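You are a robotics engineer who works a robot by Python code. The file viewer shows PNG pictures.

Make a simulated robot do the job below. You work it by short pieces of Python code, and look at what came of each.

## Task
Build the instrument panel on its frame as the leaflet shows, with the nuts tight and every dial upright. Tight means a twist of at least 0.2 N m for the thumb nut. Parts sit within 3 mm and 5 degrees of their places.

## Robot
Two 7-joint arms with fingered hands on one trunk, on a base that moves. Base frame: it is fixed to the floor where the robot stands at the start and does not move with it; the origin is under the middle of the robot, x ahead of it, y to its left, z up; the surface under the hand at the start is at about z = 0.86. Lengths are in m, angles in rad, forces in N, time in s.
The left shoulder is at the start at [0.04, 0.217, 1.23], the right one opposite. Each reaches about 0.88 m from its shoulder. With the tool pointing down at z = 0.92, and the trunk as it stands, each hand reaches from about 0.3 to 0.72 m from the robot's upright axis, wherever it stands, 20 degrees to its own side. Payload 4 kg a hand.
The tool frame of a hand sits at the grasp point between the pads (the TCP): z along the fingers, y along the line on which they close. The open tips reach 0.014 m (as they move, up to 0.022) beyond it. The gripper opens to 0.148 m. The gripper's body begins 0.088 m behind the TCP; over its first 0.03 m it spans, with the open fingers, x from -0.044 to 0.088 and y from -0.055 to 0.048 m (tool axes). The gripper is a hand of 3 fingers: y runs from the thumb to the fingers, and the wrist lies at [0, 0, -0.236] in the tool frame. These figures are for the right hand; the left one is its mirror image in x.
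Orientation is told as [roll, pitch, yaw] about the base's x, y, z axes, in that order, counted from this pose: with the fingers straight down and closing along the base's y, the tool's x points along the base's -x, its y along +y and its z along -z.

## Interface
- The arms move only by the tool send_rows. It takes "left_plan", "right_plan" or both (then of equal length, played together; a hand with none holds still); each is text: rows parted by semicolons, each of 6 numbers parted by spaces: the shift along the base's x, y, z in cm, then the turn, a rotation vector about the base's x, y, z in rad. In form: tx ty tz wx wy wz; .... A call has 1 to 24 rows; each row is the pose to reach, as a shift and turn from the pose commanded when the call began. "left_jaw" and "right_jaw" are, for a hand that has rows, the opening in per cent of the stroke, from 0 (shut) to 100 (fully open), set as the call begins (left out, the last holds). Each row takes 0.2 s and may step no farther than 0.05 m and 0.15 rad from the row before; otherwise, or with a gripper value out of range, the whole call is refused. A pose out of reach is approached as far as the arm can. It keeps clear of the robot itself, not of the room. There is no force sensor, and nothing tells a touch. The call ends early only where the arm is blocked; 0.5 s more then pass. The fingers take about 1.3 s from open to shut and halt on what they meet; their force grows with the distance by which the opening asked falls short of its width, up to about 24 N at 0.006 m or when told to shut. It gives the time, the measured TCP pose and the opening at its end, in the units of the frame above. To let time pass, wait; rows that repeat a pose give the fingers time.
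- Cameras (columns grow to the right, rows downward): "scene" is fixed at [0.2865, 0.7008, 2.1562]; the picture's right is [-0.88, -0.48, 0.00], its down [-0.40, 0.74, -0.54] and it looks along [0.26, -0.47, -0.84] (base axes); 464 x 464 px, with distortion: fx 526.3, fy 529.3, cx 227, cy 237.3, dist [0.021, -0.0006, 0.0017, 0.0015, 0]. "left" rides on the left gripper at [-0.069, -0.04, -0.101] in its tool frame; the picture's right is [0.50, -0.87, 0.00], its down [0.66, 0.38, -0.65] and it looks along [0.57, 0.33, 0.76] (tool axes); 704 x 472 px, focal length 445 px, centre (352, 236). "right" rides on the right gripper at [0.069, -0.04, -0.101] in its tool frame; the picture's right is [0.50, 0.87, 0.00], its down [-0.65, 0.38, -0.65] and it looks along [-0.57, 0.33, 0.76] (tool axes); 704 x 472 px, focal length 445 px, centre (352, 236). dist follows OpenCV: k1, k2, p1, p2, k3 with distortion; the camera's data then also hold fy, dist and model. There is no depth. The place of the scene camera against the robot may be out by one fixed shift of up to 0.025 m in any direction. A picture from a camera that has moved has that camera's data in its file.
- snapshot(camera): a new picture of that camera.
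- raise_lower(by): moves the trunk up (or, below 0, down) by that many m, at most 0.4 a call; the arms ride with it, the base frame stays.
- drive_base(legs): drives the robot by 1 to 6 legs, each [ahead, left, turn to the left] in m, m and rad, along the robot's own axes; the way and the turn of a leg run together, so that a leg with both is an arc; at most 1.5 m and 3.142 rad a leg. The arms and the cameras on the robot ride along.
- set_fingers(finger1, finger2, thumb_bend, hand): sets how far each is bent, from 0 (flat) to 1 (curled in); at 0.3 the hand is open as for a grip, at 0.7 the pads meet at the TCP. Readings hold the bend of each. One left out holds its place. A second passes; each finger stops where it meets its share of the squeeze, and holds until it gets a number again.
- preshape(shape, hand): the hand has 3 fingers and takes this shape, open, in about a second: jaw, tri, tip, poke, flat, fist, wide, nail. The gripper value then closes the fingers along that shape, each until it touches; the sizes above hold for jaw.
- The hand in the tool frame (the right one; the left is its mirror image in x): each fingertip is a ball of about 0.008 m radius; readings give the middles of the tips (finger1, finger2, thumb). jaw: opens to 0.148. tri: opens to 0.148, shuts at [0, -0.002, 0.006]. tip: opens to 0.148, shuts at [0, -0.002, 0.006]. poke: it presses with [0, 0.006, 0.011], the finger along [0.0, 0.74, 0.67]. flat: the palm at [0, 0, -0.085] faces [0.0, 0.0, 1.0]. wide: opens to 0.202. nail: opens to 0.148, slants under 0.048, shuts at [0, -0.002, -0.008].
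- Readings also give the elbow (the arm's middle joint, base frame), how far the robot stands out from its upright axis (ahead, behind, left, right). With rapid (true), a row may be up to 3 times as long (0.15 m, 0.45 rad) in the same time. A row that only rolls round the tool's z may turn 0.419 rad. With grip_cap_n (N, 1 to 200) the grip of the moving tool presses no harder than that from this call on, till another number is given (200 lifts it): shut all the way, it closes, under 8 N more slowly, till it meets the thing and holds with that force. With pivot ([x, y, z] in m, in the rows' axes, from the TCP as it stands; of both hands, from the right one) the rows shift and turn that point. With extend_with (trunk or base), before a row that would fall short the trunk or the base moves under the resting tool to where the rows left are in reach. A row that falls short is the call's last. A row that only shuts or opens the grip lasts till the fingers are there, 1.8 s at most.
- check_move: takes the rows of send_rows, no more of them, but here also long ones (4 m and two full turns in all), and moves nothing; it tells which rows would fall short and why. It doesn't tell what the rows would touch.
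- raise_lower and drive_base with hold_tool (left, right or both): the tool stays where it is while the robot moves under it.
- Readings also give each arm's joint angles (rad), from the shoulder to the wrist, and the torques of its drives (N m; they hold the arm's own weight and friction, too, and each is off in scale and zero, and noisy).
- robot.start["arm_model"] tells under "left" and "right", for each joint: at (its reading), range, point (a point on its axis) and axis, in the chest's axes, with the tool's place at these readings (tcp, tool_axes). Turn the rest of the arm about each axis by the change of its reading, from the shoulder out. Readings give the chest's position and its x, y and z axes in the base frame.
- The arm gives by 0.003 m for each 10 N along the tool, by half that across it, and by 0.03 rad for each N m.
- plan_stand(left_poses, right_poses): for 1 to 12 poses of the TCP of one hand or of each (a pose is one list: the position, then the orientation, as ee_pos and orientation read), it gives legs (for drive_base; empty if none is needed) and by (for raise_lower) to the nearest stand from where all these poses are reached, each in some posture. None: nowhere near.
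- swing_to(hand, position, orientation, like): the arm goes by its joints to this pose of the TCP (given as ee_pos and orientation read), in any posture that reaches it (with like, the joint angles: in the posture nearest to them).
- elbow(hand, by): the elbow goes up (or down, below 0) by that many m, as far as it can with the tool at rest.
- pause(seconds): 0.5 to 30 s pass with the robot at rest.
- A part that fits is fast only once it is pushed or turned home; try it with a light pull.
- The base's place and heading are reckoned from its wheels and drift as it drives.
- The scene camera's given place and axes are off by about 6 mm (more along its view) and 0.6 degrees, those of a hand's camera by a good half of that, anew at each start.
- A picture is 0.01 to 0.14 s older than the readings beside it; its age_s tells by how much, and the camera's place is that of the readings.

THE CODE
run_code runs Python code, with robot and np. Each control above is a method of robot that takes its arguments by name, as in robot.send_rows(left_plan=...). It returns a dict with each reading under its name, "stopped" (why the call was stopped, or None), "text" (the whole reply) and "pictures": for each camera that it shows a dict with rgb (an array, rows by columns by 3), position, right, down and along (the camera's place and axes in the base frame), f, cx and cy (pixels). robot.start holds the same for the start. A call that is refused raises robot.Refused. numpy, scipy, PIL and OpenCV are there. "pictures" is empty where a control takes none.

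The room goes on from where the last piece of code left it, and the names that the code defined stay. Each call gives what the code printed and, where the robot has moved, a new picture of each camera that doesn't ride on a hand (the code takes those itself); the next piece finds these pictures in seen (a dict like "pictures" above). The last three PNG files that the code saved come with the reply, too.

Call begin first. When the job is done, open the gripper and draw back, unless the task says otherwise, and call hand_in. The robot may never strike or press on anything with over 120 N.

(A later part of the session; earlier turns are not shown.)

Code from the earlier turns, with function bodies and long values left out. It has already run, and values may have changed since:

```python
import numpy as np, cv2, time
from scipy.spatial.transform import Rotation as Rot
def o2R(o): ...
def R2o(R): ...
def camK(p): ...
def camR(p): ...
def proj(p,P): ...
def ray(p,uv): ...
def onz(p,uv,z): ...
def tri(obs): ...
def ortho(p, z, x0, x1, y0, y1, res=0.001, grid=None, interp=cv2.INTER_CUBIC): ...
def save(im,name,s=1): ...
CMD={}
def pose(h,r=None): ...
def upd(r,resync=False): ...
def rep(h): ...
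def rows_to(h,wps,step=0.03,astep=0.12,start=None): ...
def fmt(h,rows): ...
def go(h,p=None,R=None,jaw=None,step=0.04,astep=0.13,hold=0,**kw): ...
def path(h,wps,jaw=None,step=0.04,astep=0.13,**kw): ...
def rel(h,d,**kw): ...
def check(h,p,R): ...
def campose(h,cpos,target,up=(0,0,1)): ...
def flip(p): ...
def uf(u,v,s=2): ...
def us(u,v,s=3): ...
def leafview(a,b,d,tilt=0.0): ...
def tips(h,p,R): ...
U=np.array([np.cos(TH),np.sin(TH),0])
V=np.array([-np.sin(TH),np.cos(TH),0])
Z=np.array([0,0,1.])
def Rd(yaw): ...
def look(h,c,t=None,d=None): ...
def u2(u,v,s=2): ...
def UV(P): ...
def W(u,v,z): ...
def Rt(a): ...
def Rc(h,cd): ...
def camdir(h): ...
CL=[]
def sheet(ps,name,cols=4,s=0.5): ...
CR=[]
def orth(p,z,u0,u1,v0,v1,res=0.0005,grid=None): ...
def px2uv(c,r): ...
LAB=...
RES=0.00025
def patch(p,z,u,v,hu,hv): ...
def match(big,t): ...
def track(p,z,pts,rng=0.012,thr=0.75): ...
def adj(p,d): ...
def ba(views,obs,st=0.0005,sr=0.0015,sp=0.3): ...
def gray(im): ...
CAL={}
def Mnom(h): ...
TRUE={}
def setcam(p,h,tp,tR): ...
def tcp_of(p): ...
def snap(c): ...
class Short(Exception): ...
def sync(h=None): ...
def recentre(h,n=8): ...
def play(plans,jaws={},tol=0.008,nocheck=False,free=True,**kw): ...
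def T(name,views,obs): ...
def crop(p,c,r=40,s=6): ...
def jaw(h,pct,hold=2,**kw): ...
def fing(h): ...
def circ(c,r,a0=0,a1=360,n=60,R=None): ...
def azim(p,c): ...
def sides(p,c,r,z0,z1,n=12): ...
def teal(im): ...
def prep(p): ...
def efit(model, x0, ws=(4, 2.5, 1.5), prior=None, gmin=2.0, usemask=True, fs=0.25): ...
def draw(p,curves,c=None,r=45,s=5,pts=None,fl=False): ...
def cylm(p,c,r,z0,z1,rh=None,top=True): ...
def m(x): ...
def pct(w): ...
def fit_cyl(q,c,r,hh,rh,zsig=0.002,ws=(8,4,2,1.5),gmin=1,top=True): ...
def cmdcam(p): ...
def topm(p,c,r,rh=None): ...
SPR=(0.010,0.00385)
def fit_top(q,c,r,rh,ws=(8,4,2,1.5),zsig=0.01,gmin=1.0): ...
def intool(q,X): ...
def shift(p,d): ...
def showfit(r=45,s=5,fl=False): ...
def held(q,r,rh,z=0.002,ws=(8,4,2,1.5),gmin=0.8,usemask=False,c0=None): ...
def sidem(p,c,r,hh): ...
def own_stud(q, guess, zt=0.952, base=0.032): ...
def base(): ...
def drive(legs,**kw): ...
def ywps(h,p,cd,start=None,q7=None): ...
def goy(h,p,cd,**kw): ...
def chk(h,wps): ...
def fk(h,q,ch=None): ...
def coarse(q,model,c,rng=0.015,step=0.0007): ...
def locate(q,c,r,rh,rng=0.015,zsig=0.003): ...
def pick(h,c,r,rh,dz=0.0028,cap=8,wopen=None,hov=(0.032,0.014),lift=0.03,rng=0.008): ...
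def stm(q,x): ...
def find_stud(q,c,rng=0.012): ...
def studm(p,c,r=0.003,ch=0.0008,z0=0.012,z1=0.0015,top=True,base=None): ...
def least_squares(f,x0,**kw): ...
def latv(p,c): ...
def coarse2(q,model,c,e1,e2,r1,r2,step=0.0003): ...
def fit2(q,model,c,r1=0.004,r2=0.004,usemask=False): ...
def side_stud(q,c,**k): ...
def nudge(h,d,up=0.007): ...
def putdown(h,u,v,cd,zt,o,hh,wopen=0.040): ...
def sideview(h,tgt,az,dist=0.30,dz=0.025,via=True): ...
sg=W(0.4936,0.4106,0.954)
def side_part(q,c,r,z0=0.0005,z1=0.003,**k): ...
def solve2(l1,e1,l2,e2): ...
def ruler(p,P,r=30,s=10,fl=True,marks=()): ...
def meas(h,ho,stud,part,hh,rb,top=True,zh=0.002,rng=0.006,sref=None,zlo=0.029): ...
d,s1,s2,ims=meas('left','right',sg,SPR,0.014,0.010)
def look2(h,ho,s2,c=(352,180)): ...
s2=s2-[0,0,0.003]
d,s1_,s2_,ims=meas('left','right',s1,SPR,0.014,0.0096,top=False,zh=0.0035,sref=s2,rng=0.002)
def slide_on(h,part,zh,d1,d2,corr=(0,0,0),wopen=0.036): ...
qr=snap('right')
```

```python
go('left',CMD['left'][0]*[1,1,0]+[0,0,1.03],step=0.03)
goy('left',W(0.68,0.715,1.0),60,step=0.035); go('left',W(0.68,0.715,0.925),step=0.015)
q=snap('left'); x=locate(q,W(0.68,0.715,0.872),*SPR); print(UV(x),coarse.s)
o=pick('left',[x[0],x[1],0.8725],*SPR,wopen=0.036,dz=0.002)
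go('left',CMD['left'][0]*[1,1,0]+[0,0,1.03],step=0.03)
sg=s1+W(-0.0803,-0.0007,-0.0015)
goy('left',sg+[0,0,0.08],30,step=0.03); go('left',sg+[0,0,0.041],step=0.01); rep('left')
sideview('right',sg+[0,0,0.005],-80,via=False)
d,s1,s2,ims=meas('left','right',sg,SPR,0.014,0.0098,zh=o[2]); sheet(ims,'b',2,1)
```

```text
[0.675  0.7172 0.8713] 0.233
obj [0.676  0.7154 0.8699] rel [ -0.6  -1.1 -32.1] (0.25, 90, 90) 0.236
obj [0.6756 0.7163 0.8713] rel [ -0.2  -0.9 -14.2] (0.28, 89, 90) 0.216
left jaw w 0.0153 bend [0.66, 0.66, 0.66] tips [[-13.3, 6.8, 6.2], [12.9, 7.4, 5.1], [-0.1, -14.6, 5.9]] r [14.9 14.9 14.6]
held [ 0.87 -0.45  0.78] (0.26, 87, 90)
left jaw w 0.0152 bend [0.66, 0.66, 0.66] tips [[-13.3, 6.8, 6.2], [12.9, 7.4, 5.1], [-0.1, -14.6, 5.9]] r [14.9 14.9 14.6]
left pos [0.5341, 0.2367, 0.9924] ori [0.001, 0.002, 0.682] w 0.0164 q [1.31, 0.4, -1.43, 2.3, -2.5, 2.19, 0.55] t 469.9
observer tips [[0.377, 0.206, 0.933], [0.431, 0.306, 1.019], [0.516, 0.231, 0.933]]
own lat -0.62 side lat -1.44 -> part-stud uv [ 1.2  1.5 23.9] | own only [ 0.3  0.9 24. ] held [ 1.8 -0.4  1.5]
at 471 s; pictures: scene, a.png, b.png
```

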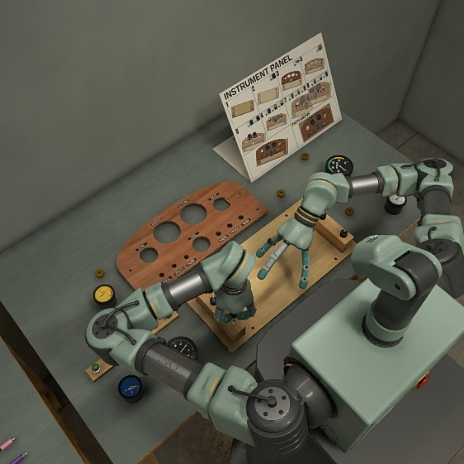

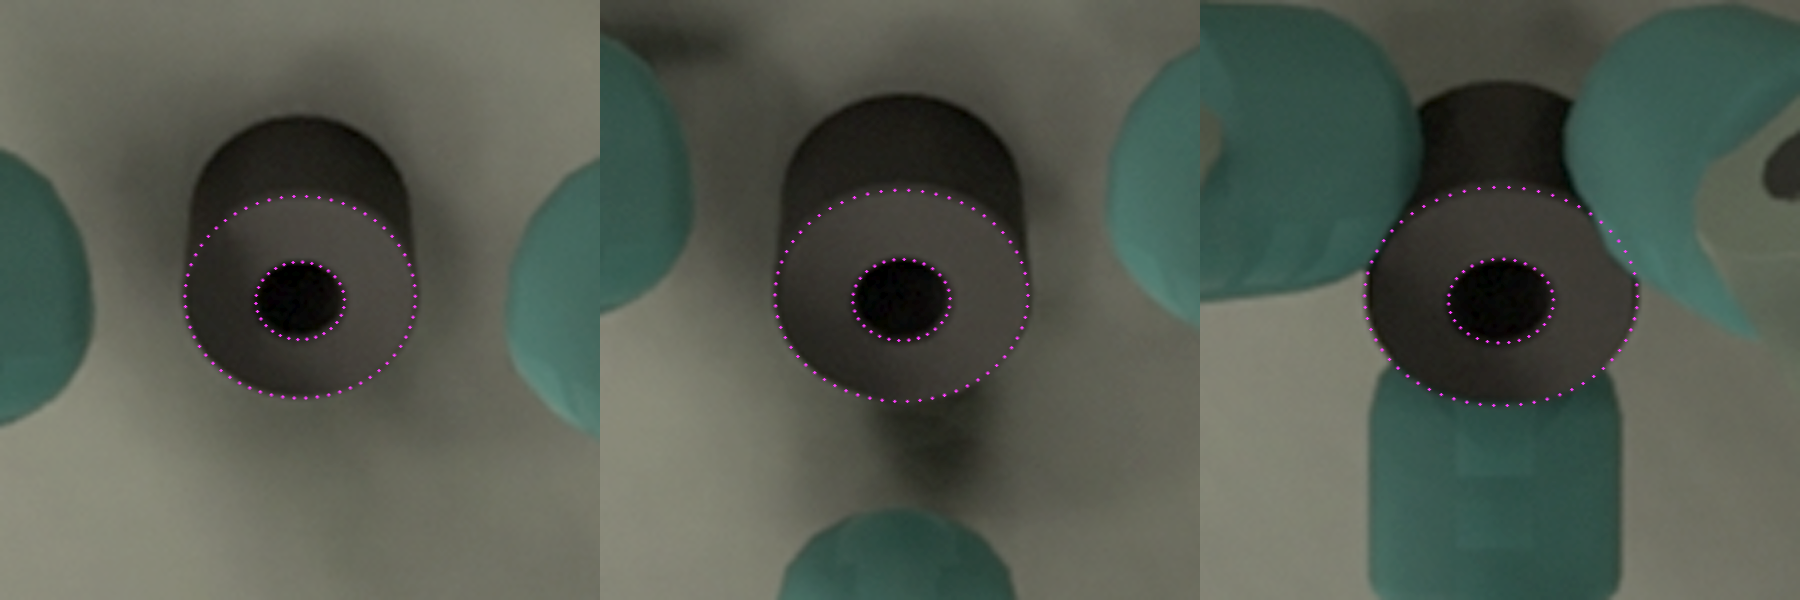

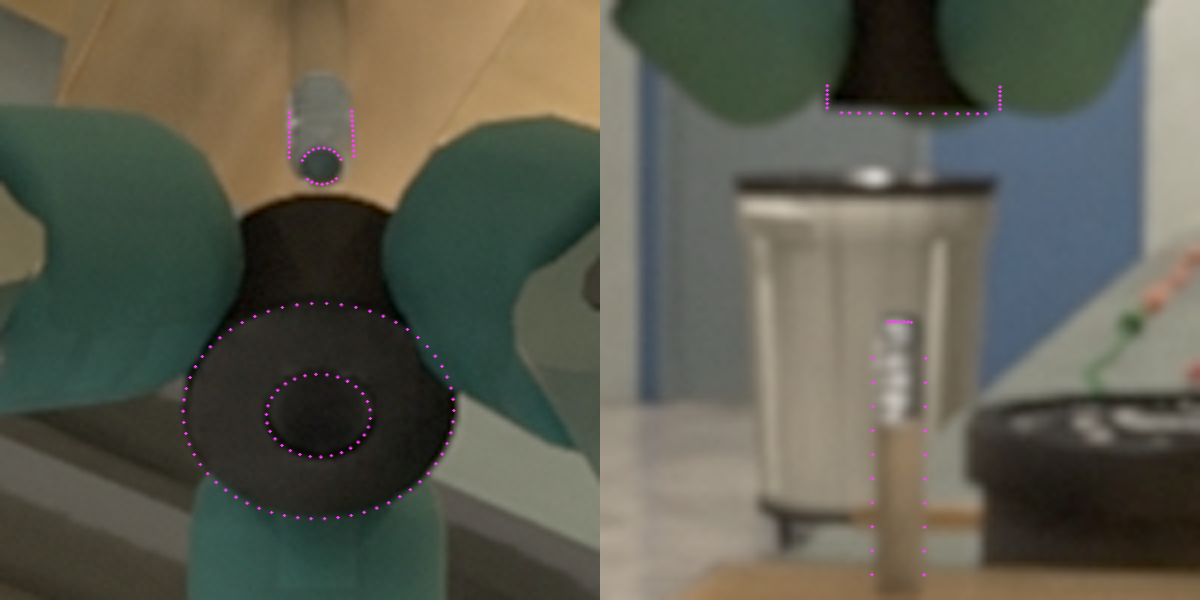

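```python
nudge('left',W(-0.0008,-0.0012,-0.0205))
d,s1_,s2_,ims=meas('left','right',s1,SPR,0.014,0.0096,top=False,zh=0.0015,sref=s2,rng=0.002)
sheet(ims+look2('left','right',s2),'a',2,1)
```

```text
own lat 1.67 side lat -1.19 -> part-stud uv [ 1.4 -1.1  0.9] | own only [ 1.2 -1.2  2.8] held [ 2.1 -0.4  1.9]
at 473 s; pictures: scene, a.png
```

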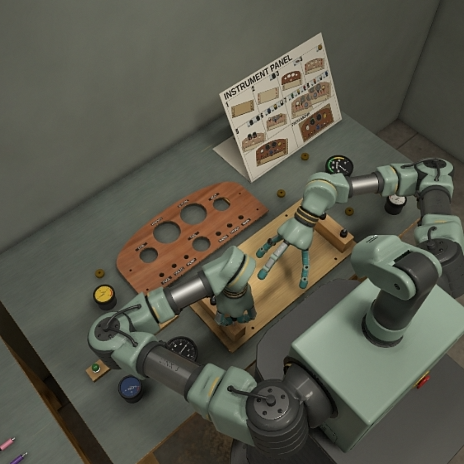

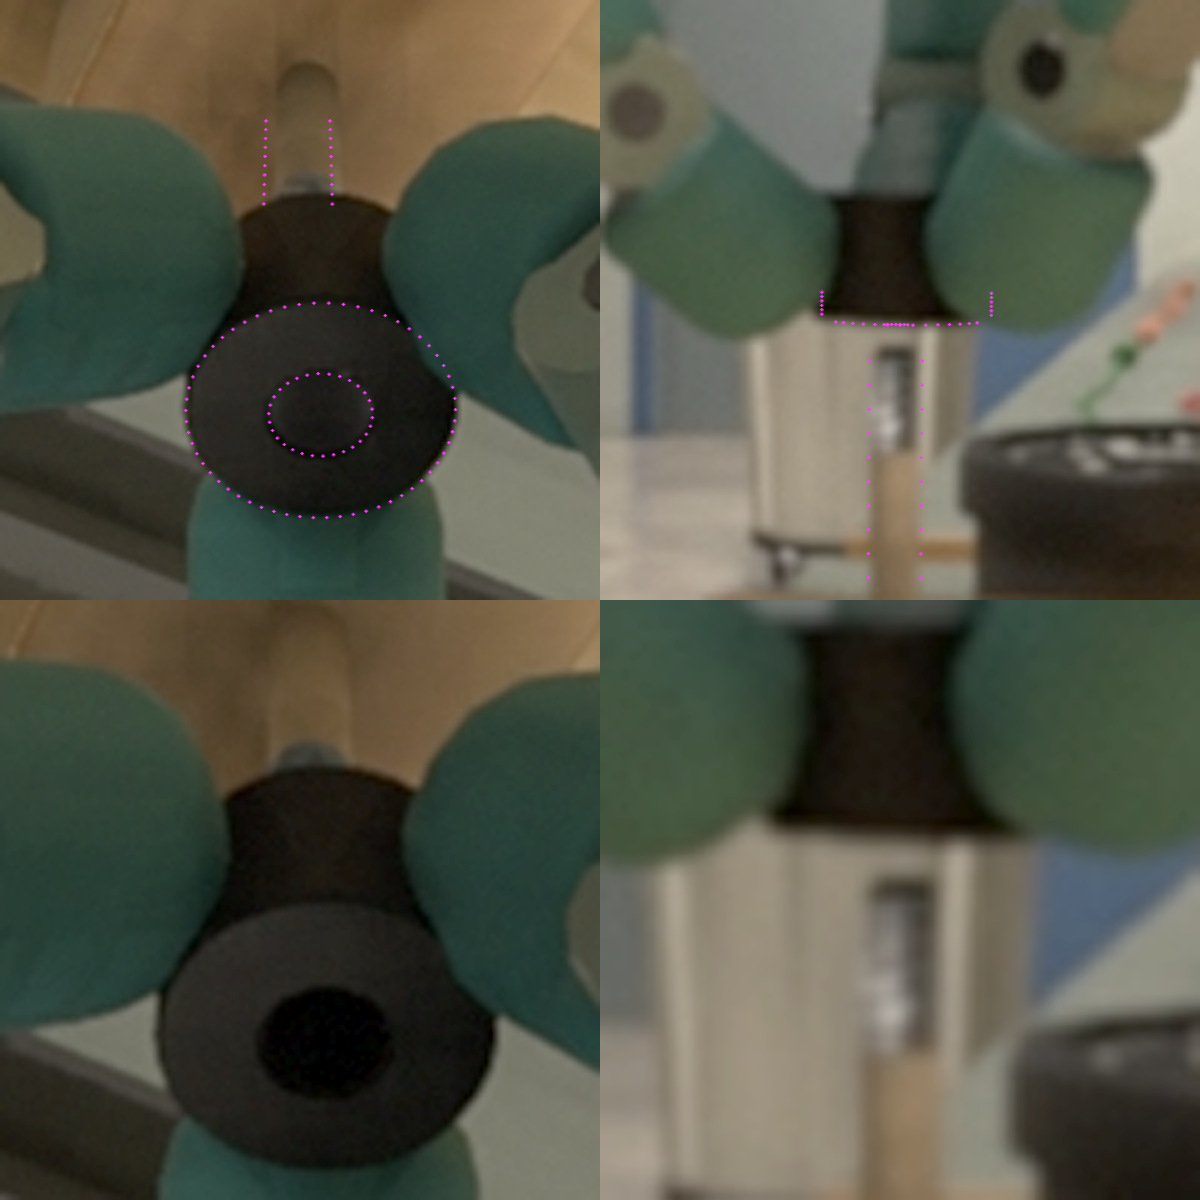

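```python
nudge('left',W(-0.0007,0.0005,0))
ok=slide_on('left',SPR,0.0018,0.012,0.021)
qr=snap('right'); save(crop(qr,proj(qr,s2),100,4)[::-1,::-1],'a')
```

```text
held [ 2.4 -0.4  2.3] [ 2.8 -0.3  2.9] px [0.26 0.02] z lag -1.2
at 481 s; pictures: scene, a.png
```

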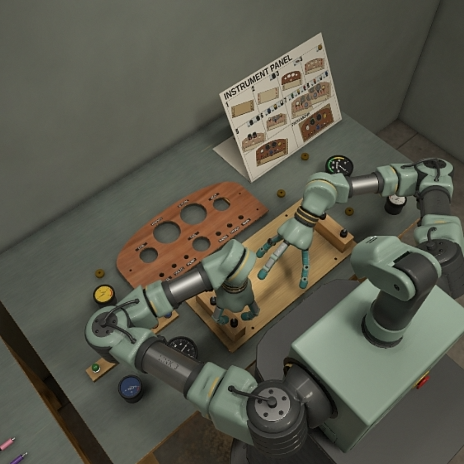

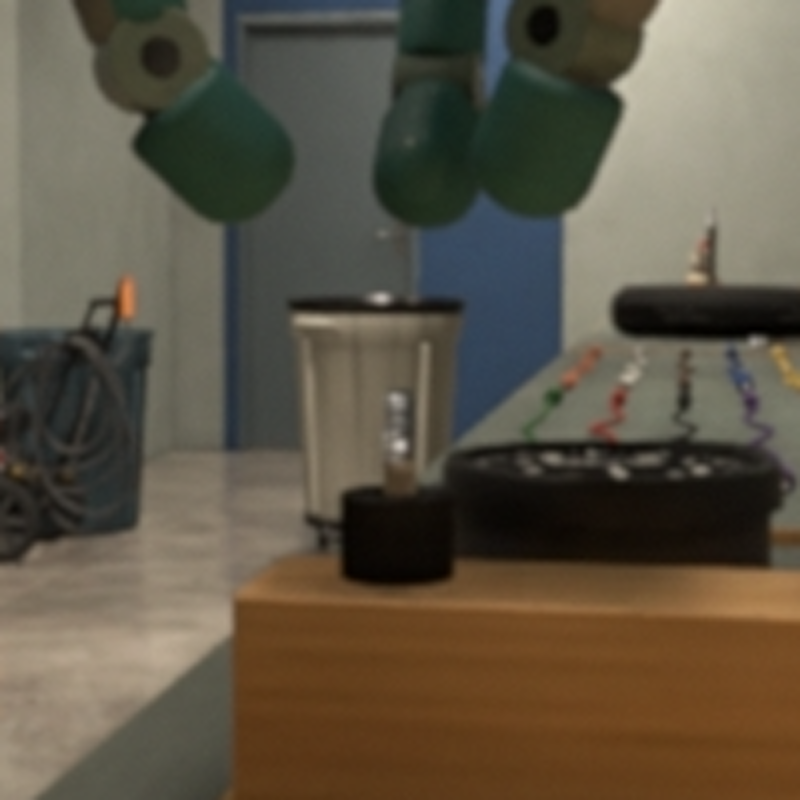

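```python
go('left',CMD['left'][0]+[0,0,0.1],step=0.03); rel('right',[0,0,0.12],step=0.03); go('right',W(0.5,0.15,1.1),Rc('right',-60))
c=CAL['left']; VL=[adj(p,c['d']+e) for p,e in zip(CL,c['E'])]; zP=c['z']
for p in VL: prep(p)
H0=dict(AIR=(px2uv(553,306),0.040),ALT=(px2uv(801,304),0.040),RPM=(px2uv(337,380),0.026),HEAT=(px2uv(1019,369),0.026),FUEL=(px2uv(680,549),0.026),
 L1=(px2uv(312,569),0.007),L2=(px2uv(421,568),0.007),L3=(px2uv(531,566),0.007),K1=(px2uv(829,561),0.0078),K2=(px2uv(939,559),0.0078),K3=(px2uv(1049,558),0.0078),
 LF=(px2uv(167,400),0.0034),LN=(px2uv(170,599),0.0034),RF=(px2uv(1189,384),0.0034),RN=(px2uv(1192,583),0.0034))
off=np.mean([c['P'][k]-np.array(LAB[k]) for k in LAB],0); print(off)
HOLE={}
for k,((u,v),r) in H0.items():
    c0=W(u+off[0],v+off[1],zP)
    vs=[p for p in VL if (lambda uv: 90<uv[0]<614 and 5<uv[1]<460)(proj(p,c0)) and np.linalg.norm(p['position']-c0)<0.42]
    x=efit(lambda x: [(p,circ([x[0],x[1],zP],x[2],azim(p,c0)-75,azim(p,c0)+75,24)) for p in vs],np.r_[c0[:2],r],ws=(4,2,1.5))
    HOLE[k]=(np.r_[x[:2],zP],x[2]); print(k,UV(HOLE[k][0]),round(x[2]*1000,2),efit.q,len(vs))
O=np.mean([HOLE[k][0] for k in('LF','LN','RF','RN')],0); ev=(HOLE['LF'][0]+HOLE['LN'][0]-HOLE['RF'][0]-HOLE['RN'][0]); ev/=np.linalg.norm(ev); eu_=np.cross(ev,Z)
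PH={k:(np.array([(X-O)@eu_,(X-O)@ev,0]),r) for k,(X,r) in HOLE.items()}
PL={k:np.array([(W(*c['P'][k],zP)-O)@eu_,(W(*c['P'][k],zP)-O)@ev,0]) for k in LAB}
print({k:(v[0][:2]*1000).round(1).tolist() for k,v in PH.items()}); print({k:(v[:2]*1000).round(1).tolist() for k,v in PL.items()}); print(np.degrees(np.arctan2(eu_@V,eu_@U)),UV(O))
p=VL[4]; save(draw(p,[circ(HOLE['FUEL'][0],HOLE['FUEL'][1]),circ(HOLE['FUEL'][0]-[0,0,0.005],HOLE['FUEL'][1])],r=60,s=8),'a')
```

```text
[-0.00365157 -0.00011777]
AIR [0.7743 0.3598 0.8817] 40.88 (0.13, 257, 288) 12
ALT [0.7758 0.2592 0.8817] 40.86 (0.13, 209, 216) 9
RPM [0.7448 0.4468 0.8817] 26.85 (0.12, 214, 216) 9
HEAT [0.749  0.1713 0.8817] 26.65 (0.12, 144, 144) 6
FUEL [0.6766 0.308  0.8817] 26.84 (0.13, 274, 288) 12
L1 [0.6682 0.4567 0.8817] 7.2 (0.13, 240, 240) 10
L2 [0.6689 0.4125 0.8817] 7.17 (0.12, 296, 312) 13
L3 [0.6696 0.3683 0.8817] 7.16 (0.12, 312, 312) 13
K1 [0.6715 0.2474 0.8817] 8.11 (0.12, 216, 216) 9
K2 [0.6721 0.2031 0.8817] 8.09 (0.11, 168, 168) 7
K3 [0.6728 0.1589 0.8817] 8.08 (0.12, 140, 144) 6
LF [0.7366 0.5151 0.8817] 3.38 (0.15, 144, 144) 6
LN [0.6562 0.5139 0.8817] 3.31 (0.13, 96, 96) 4
RF [0.7429 0.1027 0.8817] 3.1 (0.11, 48, 48) 2
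RN [0.6626 0.1014 0.8817] 3.14 (0.12, 96, 96) 4
{'AIR': [75.5, 50.3], 'ALT': [75.5, -50.2], 'RPM': [47.3, 137.8], 'HEAT': [47.3, -137.7], 'FUEL': [-23.0, 0.1], 'L1': [-29.1, 148.9], 'L2': [-29.1, 104.7], 'L3': [-29.1, 60.4], 'K1': [-29.1, -60.4], 'K2': [-29.1, -104.7], 'K3': [-29.1, -149.0], 'LF': [40.2, 206.2], 'LN': [-40.2, 206.3], 'RF': [40.2, -206.2], 'RN': [-40.2, -206.3]}
{'AIR': [125.4, 50.0], 'ALT': [125.4, -50.4], 'RPM': [83.2, 137.5], 'HEAT': [83.2, -137.7], 'FU': [12.8, 0.4], 'FU2': [-52.2, 149.0], 'VOL': [-52.1, 104.9], 'PUM': [-52.0, 60.6], 'RAD': [-52.3, -60.6], 'STR': [-52.2, -104.5], 'MAI': [-52.1, -148.9]}
0.8806617366602427 [0.6996 0.3083 0.8817]
at 485 s; pictures: scene, a.png
```

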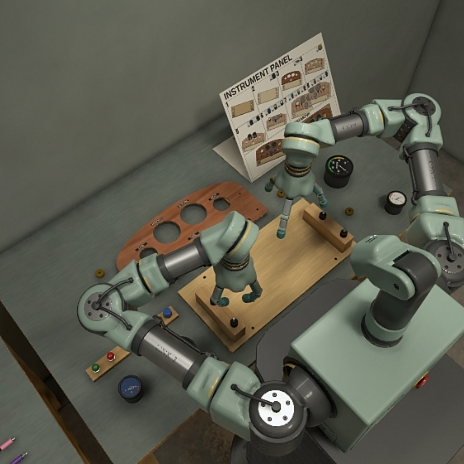

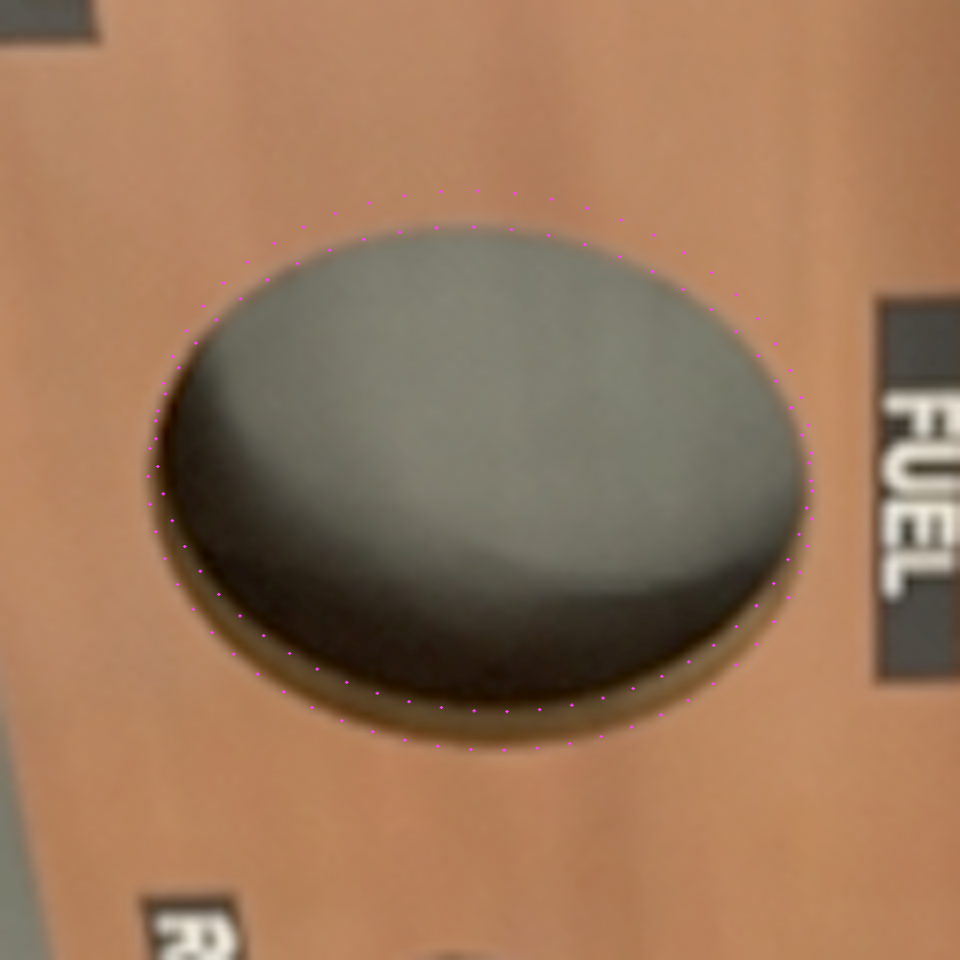

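```python
SC=1/1.006
PHs={k:(v[0]*SC,v[1]*SC) for k,v in PH.items()}; PLs={k:v*SC for k,v in PL.items()}
def Tp(x): # panel pose from u,v,z,yaw(,tilts)
    R=np.array([U,V,Z]).T@Rot.from_rotvec([x[4] if len(x)>4 else 0,x[5] if len(x)>4 else 0,0]).as_matrix()@Rot.from_rotvec([0,0,x[3]]).as_matrix()
    return W(*x[:3]),R
NEW={}
for h,views in [('left',CL),('right',CR)]:
    t,M=Mnom(h); obs=CAL[h]['obs']; n=len(views); B=[]
    for p in views:
        R1=camR(p).T@M; p1=p['position']-R1@t; p2,R2=p['tcp']; Rm=Rot.from_rotvec(Rot.from_matrix(R2@R1.T).as_rotvec()/2).as_matrix()@R1
        q=dict(p); q['position']=(p1+p2)/2+Rm@t; q['right'],q['down'],q['along']=M@Rm.T; B.append(q)
    def f(x):
        o_,R_=Tp(x[6:12]); E=x[12:].reshape(n,6); r=[]
        for p,o,e in zip(B,obs,E):
            r+=list((proj(adj(p,x[:6]+e),np.array([o_+R_@PLs[k] for k in o]))-np.array([o[k][0] for k in o])).ravel()/0.12)
        return np.r_[r,(E/np.array([0.0005]*3+[0.0012]*3)).ravel(),x[10:12]/0.003]
    s=least_squares(f,np.r_[CAL[h]['d'],0.6996,0.3083,0.882,0.015,0,0,np.zeros(6*n)],loss='soft_l1',x_scale=0.001)
    sd=np.sqrt(np.diag(np.linalg.inv(s.jac.T@s.jac)))[:12]
    print(h,'old',(CAL[h]['d']*1000).round(2),'new',(s.x[:6]*1000).round(2),s.x[6:12].round(4),(sd*1000).round(2),(s.x[12:].reshape(n,6).std(0)*1000).round(2)); NEW[h]=s.x[:6]
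```

```text
left old [ 0.19  2.42 -1.05 -1.42 -1.39  1.01] new [ 0.35  2.77  0.01 -0.7  -2.69  2.79] [0.6999 0.3085 0.8821 0.0132 0.0006 0.0004] [0.29 0.51 0.7  0.55 1.12 1.75 0.28 0.22 0.81 2.02 0.64 0.55] [0.42 0.47 0.58 0.46 1.09 1.71]
right old [-1.23 -3.21 -2.83 -1.87  4.33 -9.05] new [ -1.4   -2.47  -2.43  -1.06   5.25 -10.09] [ 0.7006  0.3085  0.8814  0.0166 -0.0003 -0.0006] [0.29 0.47 0.64 0.58 1.09 1.75 0.29 0.21 0.74 1.99 0.61 0.58] [0.49 0.43 0.38 0.58 0.83 1.21]
at 485 s; pictures: none, as the robot has not moved
```

```python
for h in NEW:
    t,M=Mnom(h); d=NEW[h]; TRUE[h]=(t+M.T@d[:3],Rot.from_rotvec(d[3:]).as_matrix().T@M)
def ppatch(p,o,R,c,hu,hv,res=RES):
    a=np.arange(hu,-hu-res/2,-res); b=np.arange(hv,-hv-res/2,-res); A,B=np.meshgrid(a,b,indexing='ij')
    P=o+(np.stack([A+c[0],B+c[1],0*A+(c[2] if len(c)>2 else 0)],-1))@R.T; uv=proj(p,P).astype(np.float32)
    return cv2.remap(p['rgb'],uv[...,0],uv[...,1],cv2.INTER_CUBIC)
Rp0=np.array([eu_,ev,Z]).T/SC
PT={}
for k in PLs:
    src_=VL[10] if k in('AIR','RPM','FU','FU2','PUM') else (VL[12] if k in('ALT','HEAT','RAD','STR','MAI') else VL[11])
    PT[k]=gray(ppatch(src_,O,Rp0,PLs[k],0.006,0.022))
def panel_pose(p,x0,rng=0.012,tilt=0.01,skip=(),edges=True,zs=0.01,verbose=True):
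    x=np.array(x0,float); x00=x.copy(); pri=np.array([0.05,0.05,zs,0.1,tilt,tilt])
    for it,rg in enumerate((rng,0.003,0.002)):
        o,R=Tp(x); ob={}
        for k,c in PLs.items():
            if k in skip: continue
            uv=proj(p,o+np.array([c+[a,b,0] for a in(-.005,.005) for b in(-.021,.021)])@R.T)
            if uv.min()<0 or uv[:,0].max()>703 or uv[:,1].max()>471 or np.linalg.norm(uv[0]-uv[2])<4: continue
            m=match(gray(ppatch(p,o,R,c,0.006+rg,0.022+rg)),PT[k])
            if m and m[2]>0.78: ob[k]=proj(p,o+R@(c+[m[0],m[1],0]))
        if len(ob)<2: print('few labels',list(ob)); return None
        def f(x):
            o,R=Tp(x); return np.r_[np.concatenate([proj(p,o+R@PLs[k])-v for k,v in ob.items()])/0.15,(x-x00)/pri]
        s=least_squares(f,x,loss='soft_l1',x_scale=0.001); x=s.x
    if verbose: print('labels',list(ob),'rms',round(float(np.sqrt((f(x)[:-6]**2).mean())*0.15),2),'pose',x.round(4))
    return x
def pcurves(x,keys=None):
    o,R=Tp(x); return [circ(o+R@c,r,n=max(12,int(r*2000)),R=R) for k,(c,r) in PHs.items() if keys is None or k in keys]
def overlay(p,curves,s=2):
    im=cv2.resize(p['rgb'],None,fx=s,fy=s,interpolation=cv2.INTER_CUBIC)
    for P in curves:
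        for q in (proj(p,P)+0.5)*s-0.5:
            if abs(q).max()<3000: cv2.circle(im,tuple(int(v*16) for v in q),16,(0,255,255),-1,cv2.LINE_AA,4)
    return im
goy('left',W(0.50,0.62,1.12),30,jaw=100); goy('right',W(0.52,0.15,1.10),0)
drive([[0.04,0.06,0]])
r=robot.raise_lower(by=-0.04); upd(r,True); base()
goy('right',W(0.735,0.309,0.99),0,jaw=pct(0.082)); rep('right')
q=snap('right'); PX=panel_pose(q,[0.6999,0.3085,0.8815,0.015,0,0],tilt=0.002); save(overlay(q,pcurves(PX)),'a')
```

```text
base u,v,head [0.1252 0.4043] 0.9 trunk [-0.436, 0.069] [0.544, 0.276, 0.566, 0.524]
base u,v,head [0.1254 0.4045] 0.9 trunk [-0.396, 0.109] [0.544, 0.276, 0.568, 0.523]
right pos [0.7966, 0.0264, 0.9897] ori [0.002, -0.004, 2.25] w 0.0833 q [1.65, 0.29, -1.74, 1.13, -1.99, 1.77, -0.75] t 496.1
labels ['FU', 'VOL', 'PUM', 'RAD', 'STR'] rms 0.04 pose [0.7011 0.3135 0.8813 0.0258 0.     0.0001]
at 496 s; pictures: scene, a.png
```

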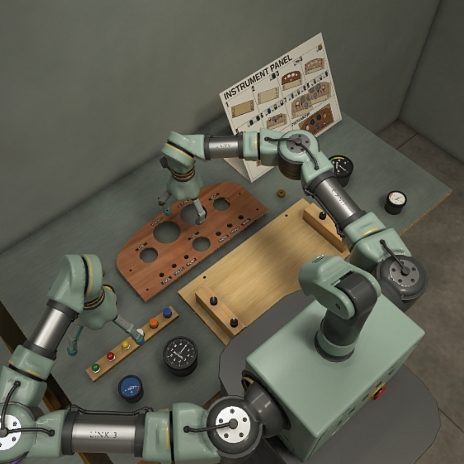

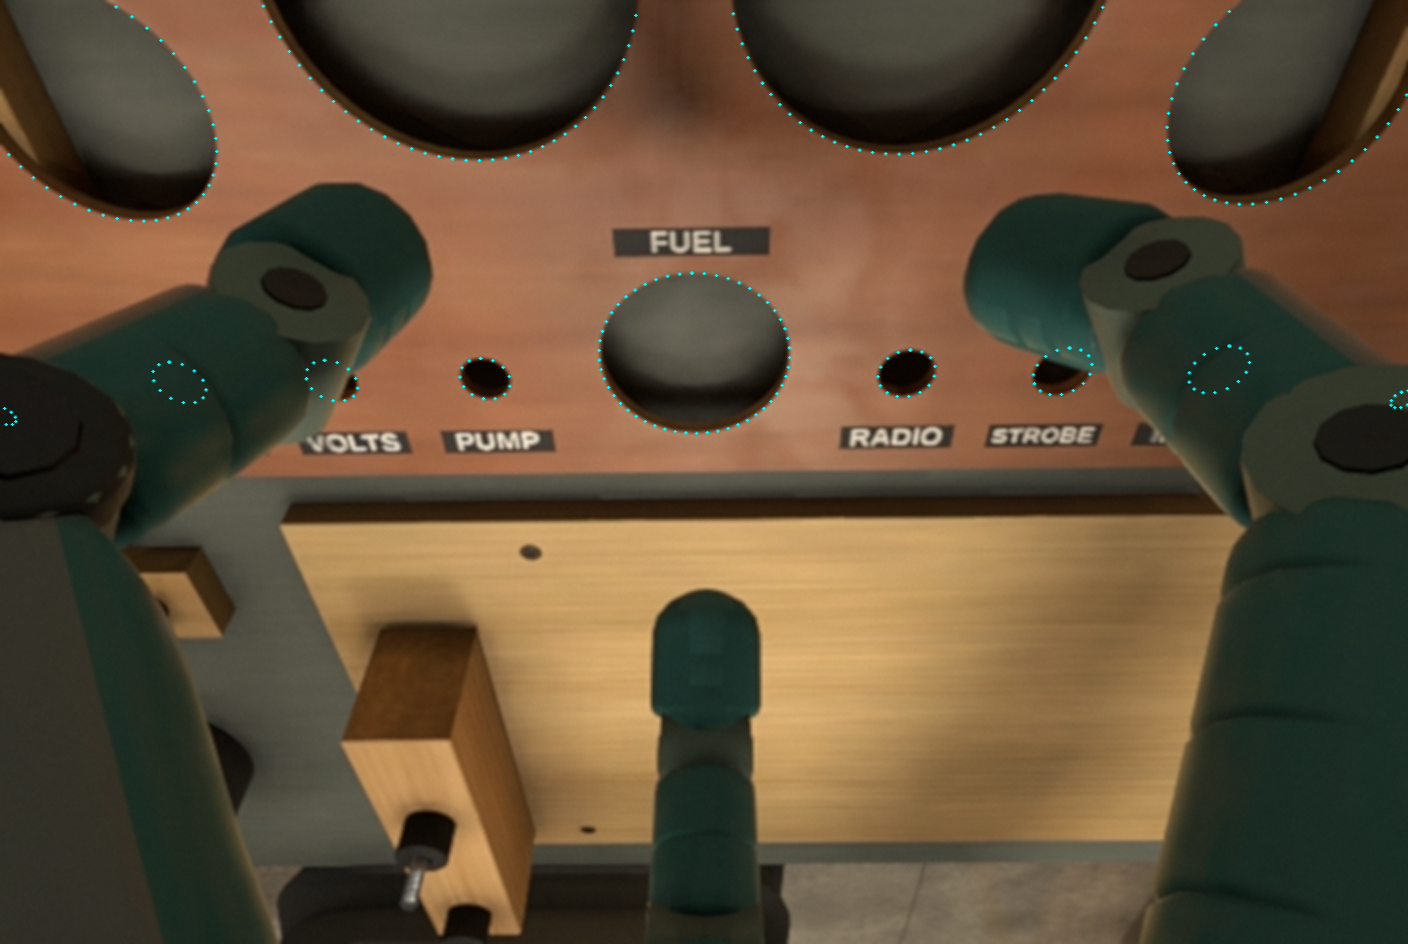

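```python
GC=np.array([0.0311,0,0])
o_,R_=Tp(PX); g=o_+R_@GC; Rg=Rc('right',np.degrees(PX[3]))
go('right',g+[0,0,0.035],Rg,step=0.015,jaw=pct(0.072))
q=snap('right'); PX=panel_pose(q,PX,rng=0.005,tilt=0.002); o_,R_=Tp(PX); d=o_+R_@GC-tcp_of(q)[0]; print(d*1000); a=overlay(q,pcurves(PX),1)
rel('right',d+[0,0,-0.0035],step=0.006); rep('right')
q=snap('right'); PX=panel_pose(q,PX,rng=0.005,tilt=0.002); o_,R_=Tp(PX); d=o_+R_@GC-tcp_of(q)[0]; print(d*1000); b=overlay(q,pcurves(PX),1)
sheet([a,b],'a',2,1)
```

```text
labels ['FU', 'VOL', 'PUM', 'RAD'] rms 0.06 pose [0.7004 0.313  0.8813 0.025  0.0001 0.0008]
[  0.15483609   0.23697257 -33.92543611]
right pos [0.7972, 0.0309, 0.8798] ori [0.0, -0.003, 2.273] w 0.0714 q [1.46, 0.26, -1.75, 1.08, -2.04, 1.59, -0.7] t 500.2
labels ['PUM', 'RAD'] rms 0.0 pose [0.7018 0.3145 0.8816 0.0256 0.0001 0.0008]
[0.91432948 0.50569307 2.36706213]
at 500 s; pictures: scene, a.png
```

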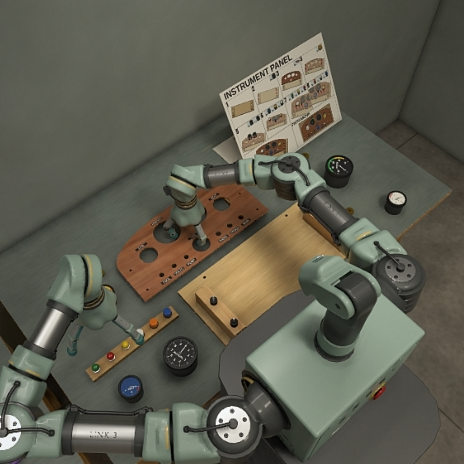

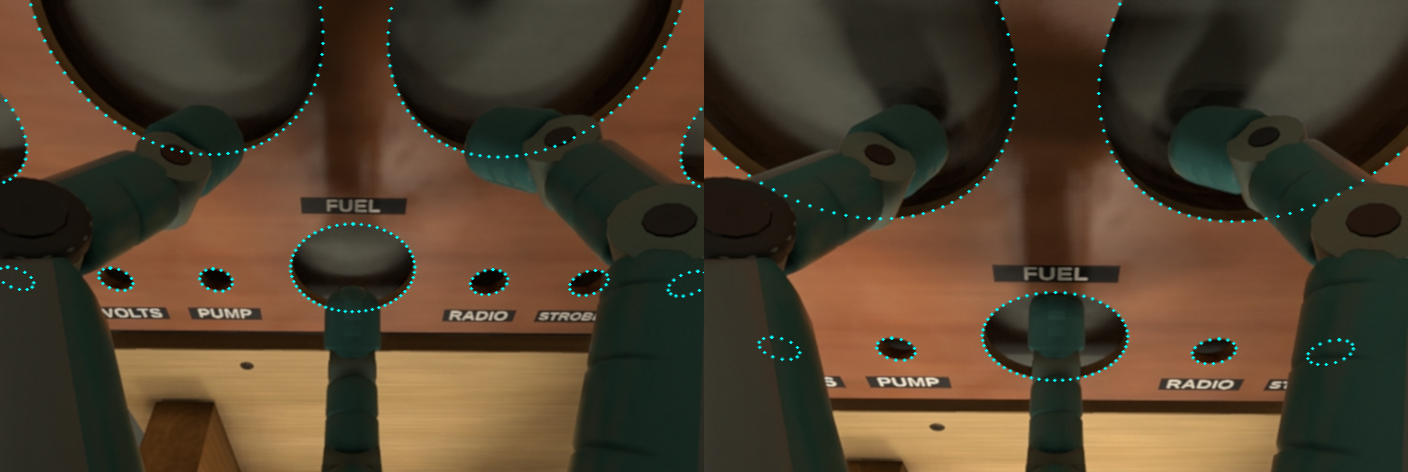

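```python
def pedge(p,x0,keys=('AIR','ALT','FUEL','L3','K1'),front=True,tilt=0.05,ws=(4,2,1.5),labs=('FU','PUM','RAD'),fr=0.075):
    o,R=Tp(x0); cl=R.T@(p['position']-o); loc=[]
    for k in keys:
        c,r=PHs[k]; a=np.degrees(np.arctan2(*(cl-c)[1::-1])); dist=np.linalg.norm((cl-c)[:2])
        loc.append(circ(c,r,a-95,a+95,max(14,int(r*1200))))
    if front: loc.append(np.c_[np.full(30,FRONT),np.linspace(-fr,fr,30),np.zeros(30)])
    for k in labs:
        c=PLs[k]
        for s in(1,-1): loc.append(c+np.c_[np.full(8,s*LH),np.linspace(-.018,.018,8),np.zeros(8)]); loc.append(c+np.c_[np.linspace(-.0025,.0025,4),np.full(4,s*LW),np.zeros(4)])
    def m(x):
        o,R=Tp(x); return [(p,o+P@R.T) for P in loc]
    return efit(m,x0,ws=ws,prior=[.05,.05,.02,.1,tilt,tilt])
# front edge and label size from the calibration views
Os=O; 
def mm(x):
    out=[]
    for p in (VL[2],VL[3],VL[12]):
        out.append((p,O+np.c_[np.full(20,x[0]),np.linspace(-.04,.1,20),np.zeros(20)]@Rp0.T))
        for k in('FU','PUM'):
            for s in(1,-1): out+=[(p,O+(PLs[k]+np.c_[np.full(8,s*x[1]),np.linspace(-.018,.018,8),np.zeros(8)])@Rp0.T)]
        for s in(1,-1): out+=[(p,O+(PLs['FU']+np.c_[np.linspace(-.0025,.0025,4),np.full(4,s*x[2]),np.zeros(4)])@Rp0.T)]
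    return out
FRONT,LH,LW=efit(mm,[-0.065,0.004,0.02],ws=(4,2,1.5)); print(FRONT,LH,LW,efit.q)
def inhand(q,x):
    o,R=Tp(x); p_,Rt_=tcp_of(q); return Rt_.T@(o+R@GC-p_),Rt_.T@R
def from_hand(q,ih):
    p_,Rt_=tcp_of(q); R=Rt_@ih[1]; o=p_+Rt_@ih[0]-R@GC; Q=np.array([U,V,Z])@R
    yaw=np.arctan2(Q[1,0]-Q[0,1],Q[0,0]+Q[1,1]); rv=Rot.from_matrix(Q@Rot.from_rotvec([0,0,-yaw]).as_matrix()).as_rotvec()
    return np.r_[o@U,o@V,o[2],yaw,rv[0],rv[1]]
rel('right',[0.0005,0.0003,-0.0015]); q=snap('right'); PX=pedge(q,PX,labs=('FU',)); print(PX.round(4),efit.q)
jaw('right',0,hold=4,grip_cap_n=15); fing('right')
q=snap('right'); PX=pedge(q,PX,labs=('FU',),ws=(8,4,2,1.5)); print(PX.round(4),efit.q); IH=inhand(q,PX); a=overlay(q,[P for _,P in efit.last[0]],1)
rel('right',[0,0,0.02],step=0.004); fing('right')
q=snap('right'); PX=pedge(q,from_hand(q,IH),labs=('FU',),ws=(8,4,2,1.5)); print(PX.round(4),efit.q); IH=inhand(q,PX); print(IH[0]*1000); b=overlay(q,[P for _,P in efit.last[0]],1)
sheet([a,b],'a',2,1)
```

```text
-0.06493266790878237 0.003890188582006555 0.019613442666772268 (0.16, 152, 180)
[0.7002 0.3134 0.8818 0.0247 0.0004 0.0032] (0.12, 144, 210)
right jaw w 0.0251 bend [0.69, 0.67, 0.64] tips [[10.6, 5.8, 2.7], [-13.9, 8.1, 3.6], [-0.1, -16.0, 3.0]] r [12.1 16.1 16. ]
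[0.6971 0.3135 0.8787 0.0064 0.0303 0.0396] (0.22, 29, 210)
right jaw w 0.0163 bend [0.73, 0.72, 0.67] tips [[4.9, 3.4, 0.5], [-8.1, 1.8, 0.9], [0.7, -7.7, 1.4]] r [6.  8.3 7.7]
[ 0.6981  0.3126  0.8995 -0.0622  0.0639  0.0039] (0.22, 53, 210)
[-0.8327094   4.07263493 -2.72314503]
at 505 s; pictures: scene, a.png
```

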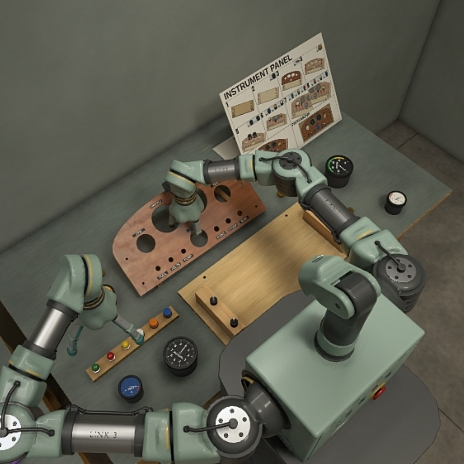

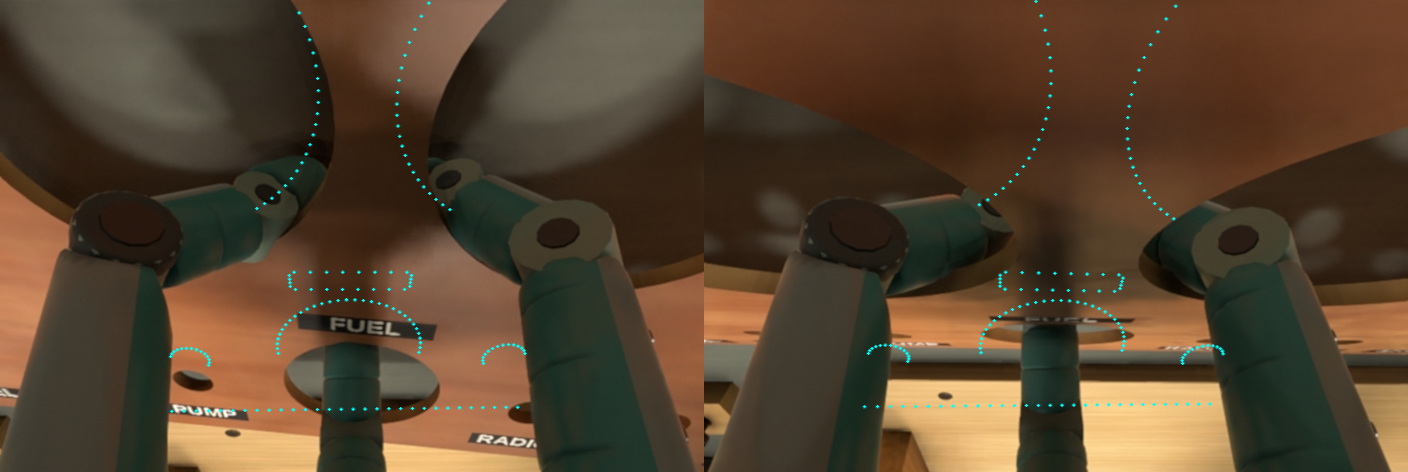

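```python
p,R=campose('left',W(0.62,0.80,1.08),W(0.73,0.32,0.90),(0,0,1)); print(UV(p),chk('left',ywps('left',p+[0,0,0.08],100)+[(p,R)]))
goy('left',p+[0,0,0.08],100); go('left',p,R)
ql=snap('left'); save(flip(ql),'a',2); fing('right')
```

```text
[0.6464 0.6842 1.0304] every row is in reach
right jaw w 0.0111 bend [0.72, 0.72, 0.68] tips [[3.9, 3.4, 1.8], [-6.9, 1.8, 2.0], [-0.1, -7.4, 2.9]] r [5.2 7.1 7.4]
at 510 s; pictures: scene, a.png
```

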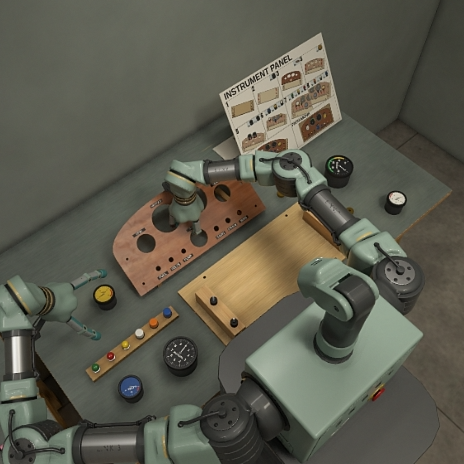

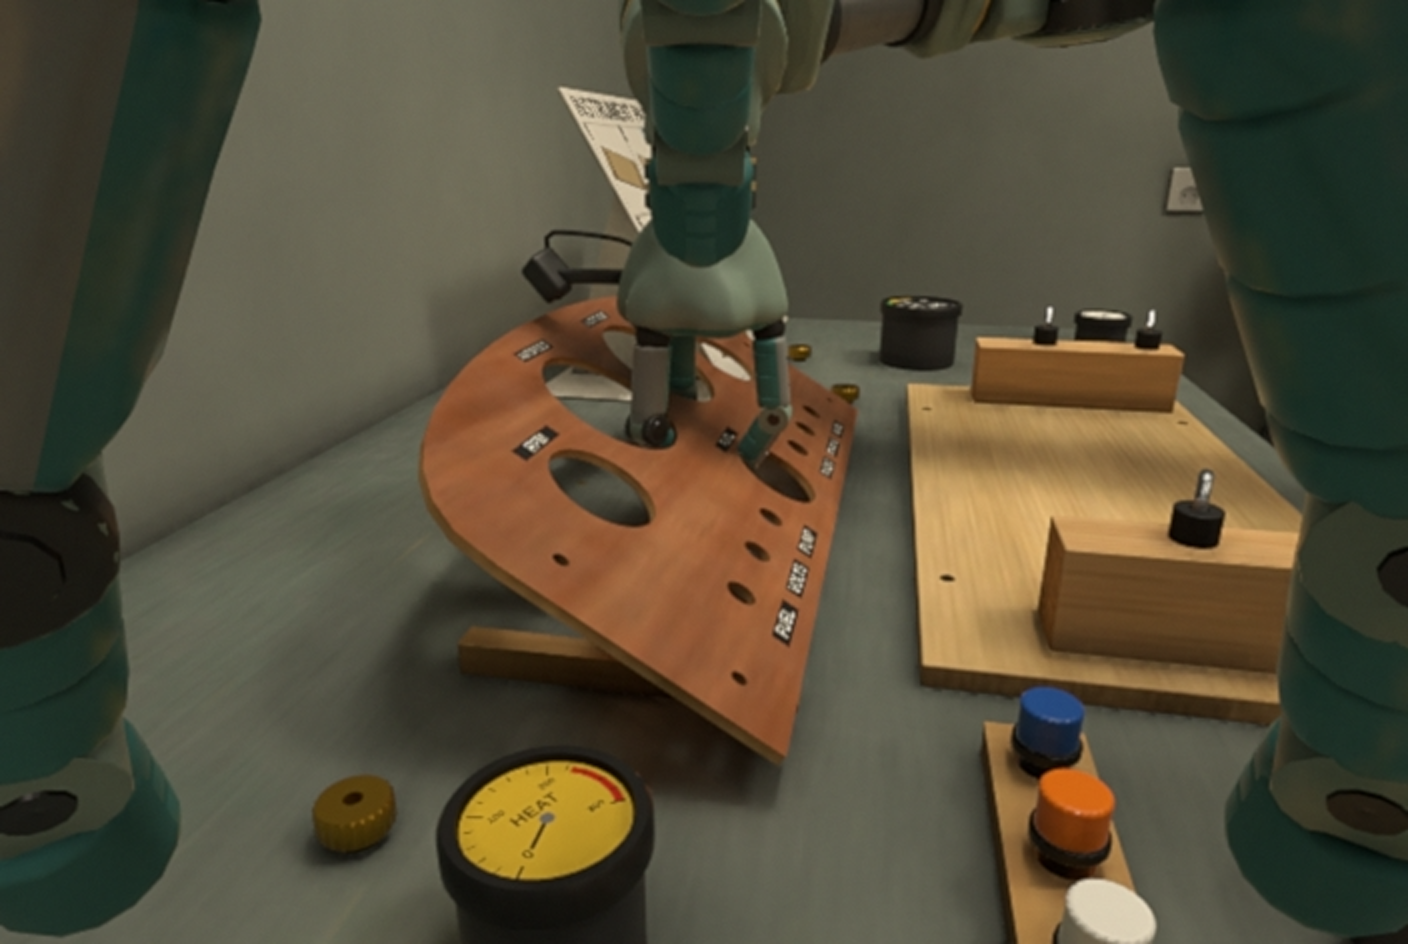

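```python
ims=[]
for w,dz in [(0.016,-0.004),(0.021,-0.004),(0.026,-0.004),(0.031,-0.003)]:
    rel('right',[0,0,dz],step=0.002,jaw=pct(w),hold=2,free=False); fing('right')
    ims.append(flip(snap('left'))[100:420,180:500])
sheet(ims,'a',2,2)
```

```text
right jaw w 0.0149 bend [0.71, 0.7, 0.67] tips [[7.1, 4.7, 1.9], [-9.4, 3.3, 1.9], [0.4, -9.6, 2.6]] r [ 8.5 10.   9.6]
right jaw w 0.0201 bend [0.7, 0.69, 0.65] tips [[8.8, 6.7, 3.3], [-12.4, 4.3, 3.0], [-0.4, -12.8, 2.7]] r [11.1 13.1 12.8]
right jaw w 0.0238 bend [0.69, 0.67, 0.64] tips [[11.5, 5.5, 2.3], [-13.3, 7.6, 2.6], [-0.7, -15.0, 4.2]] r [12.7 15.3 15. ]
right jaw w 0.0312 bend [0.66, 0.64, 0.62] tips [[15.2, 8.3, 3.5], [-16.4, 10.9, 3.6], [0.4, -19.9, 3.8]] r [17.3 19.7 19.9]
at 516 s; pictures: scene, a.png
```

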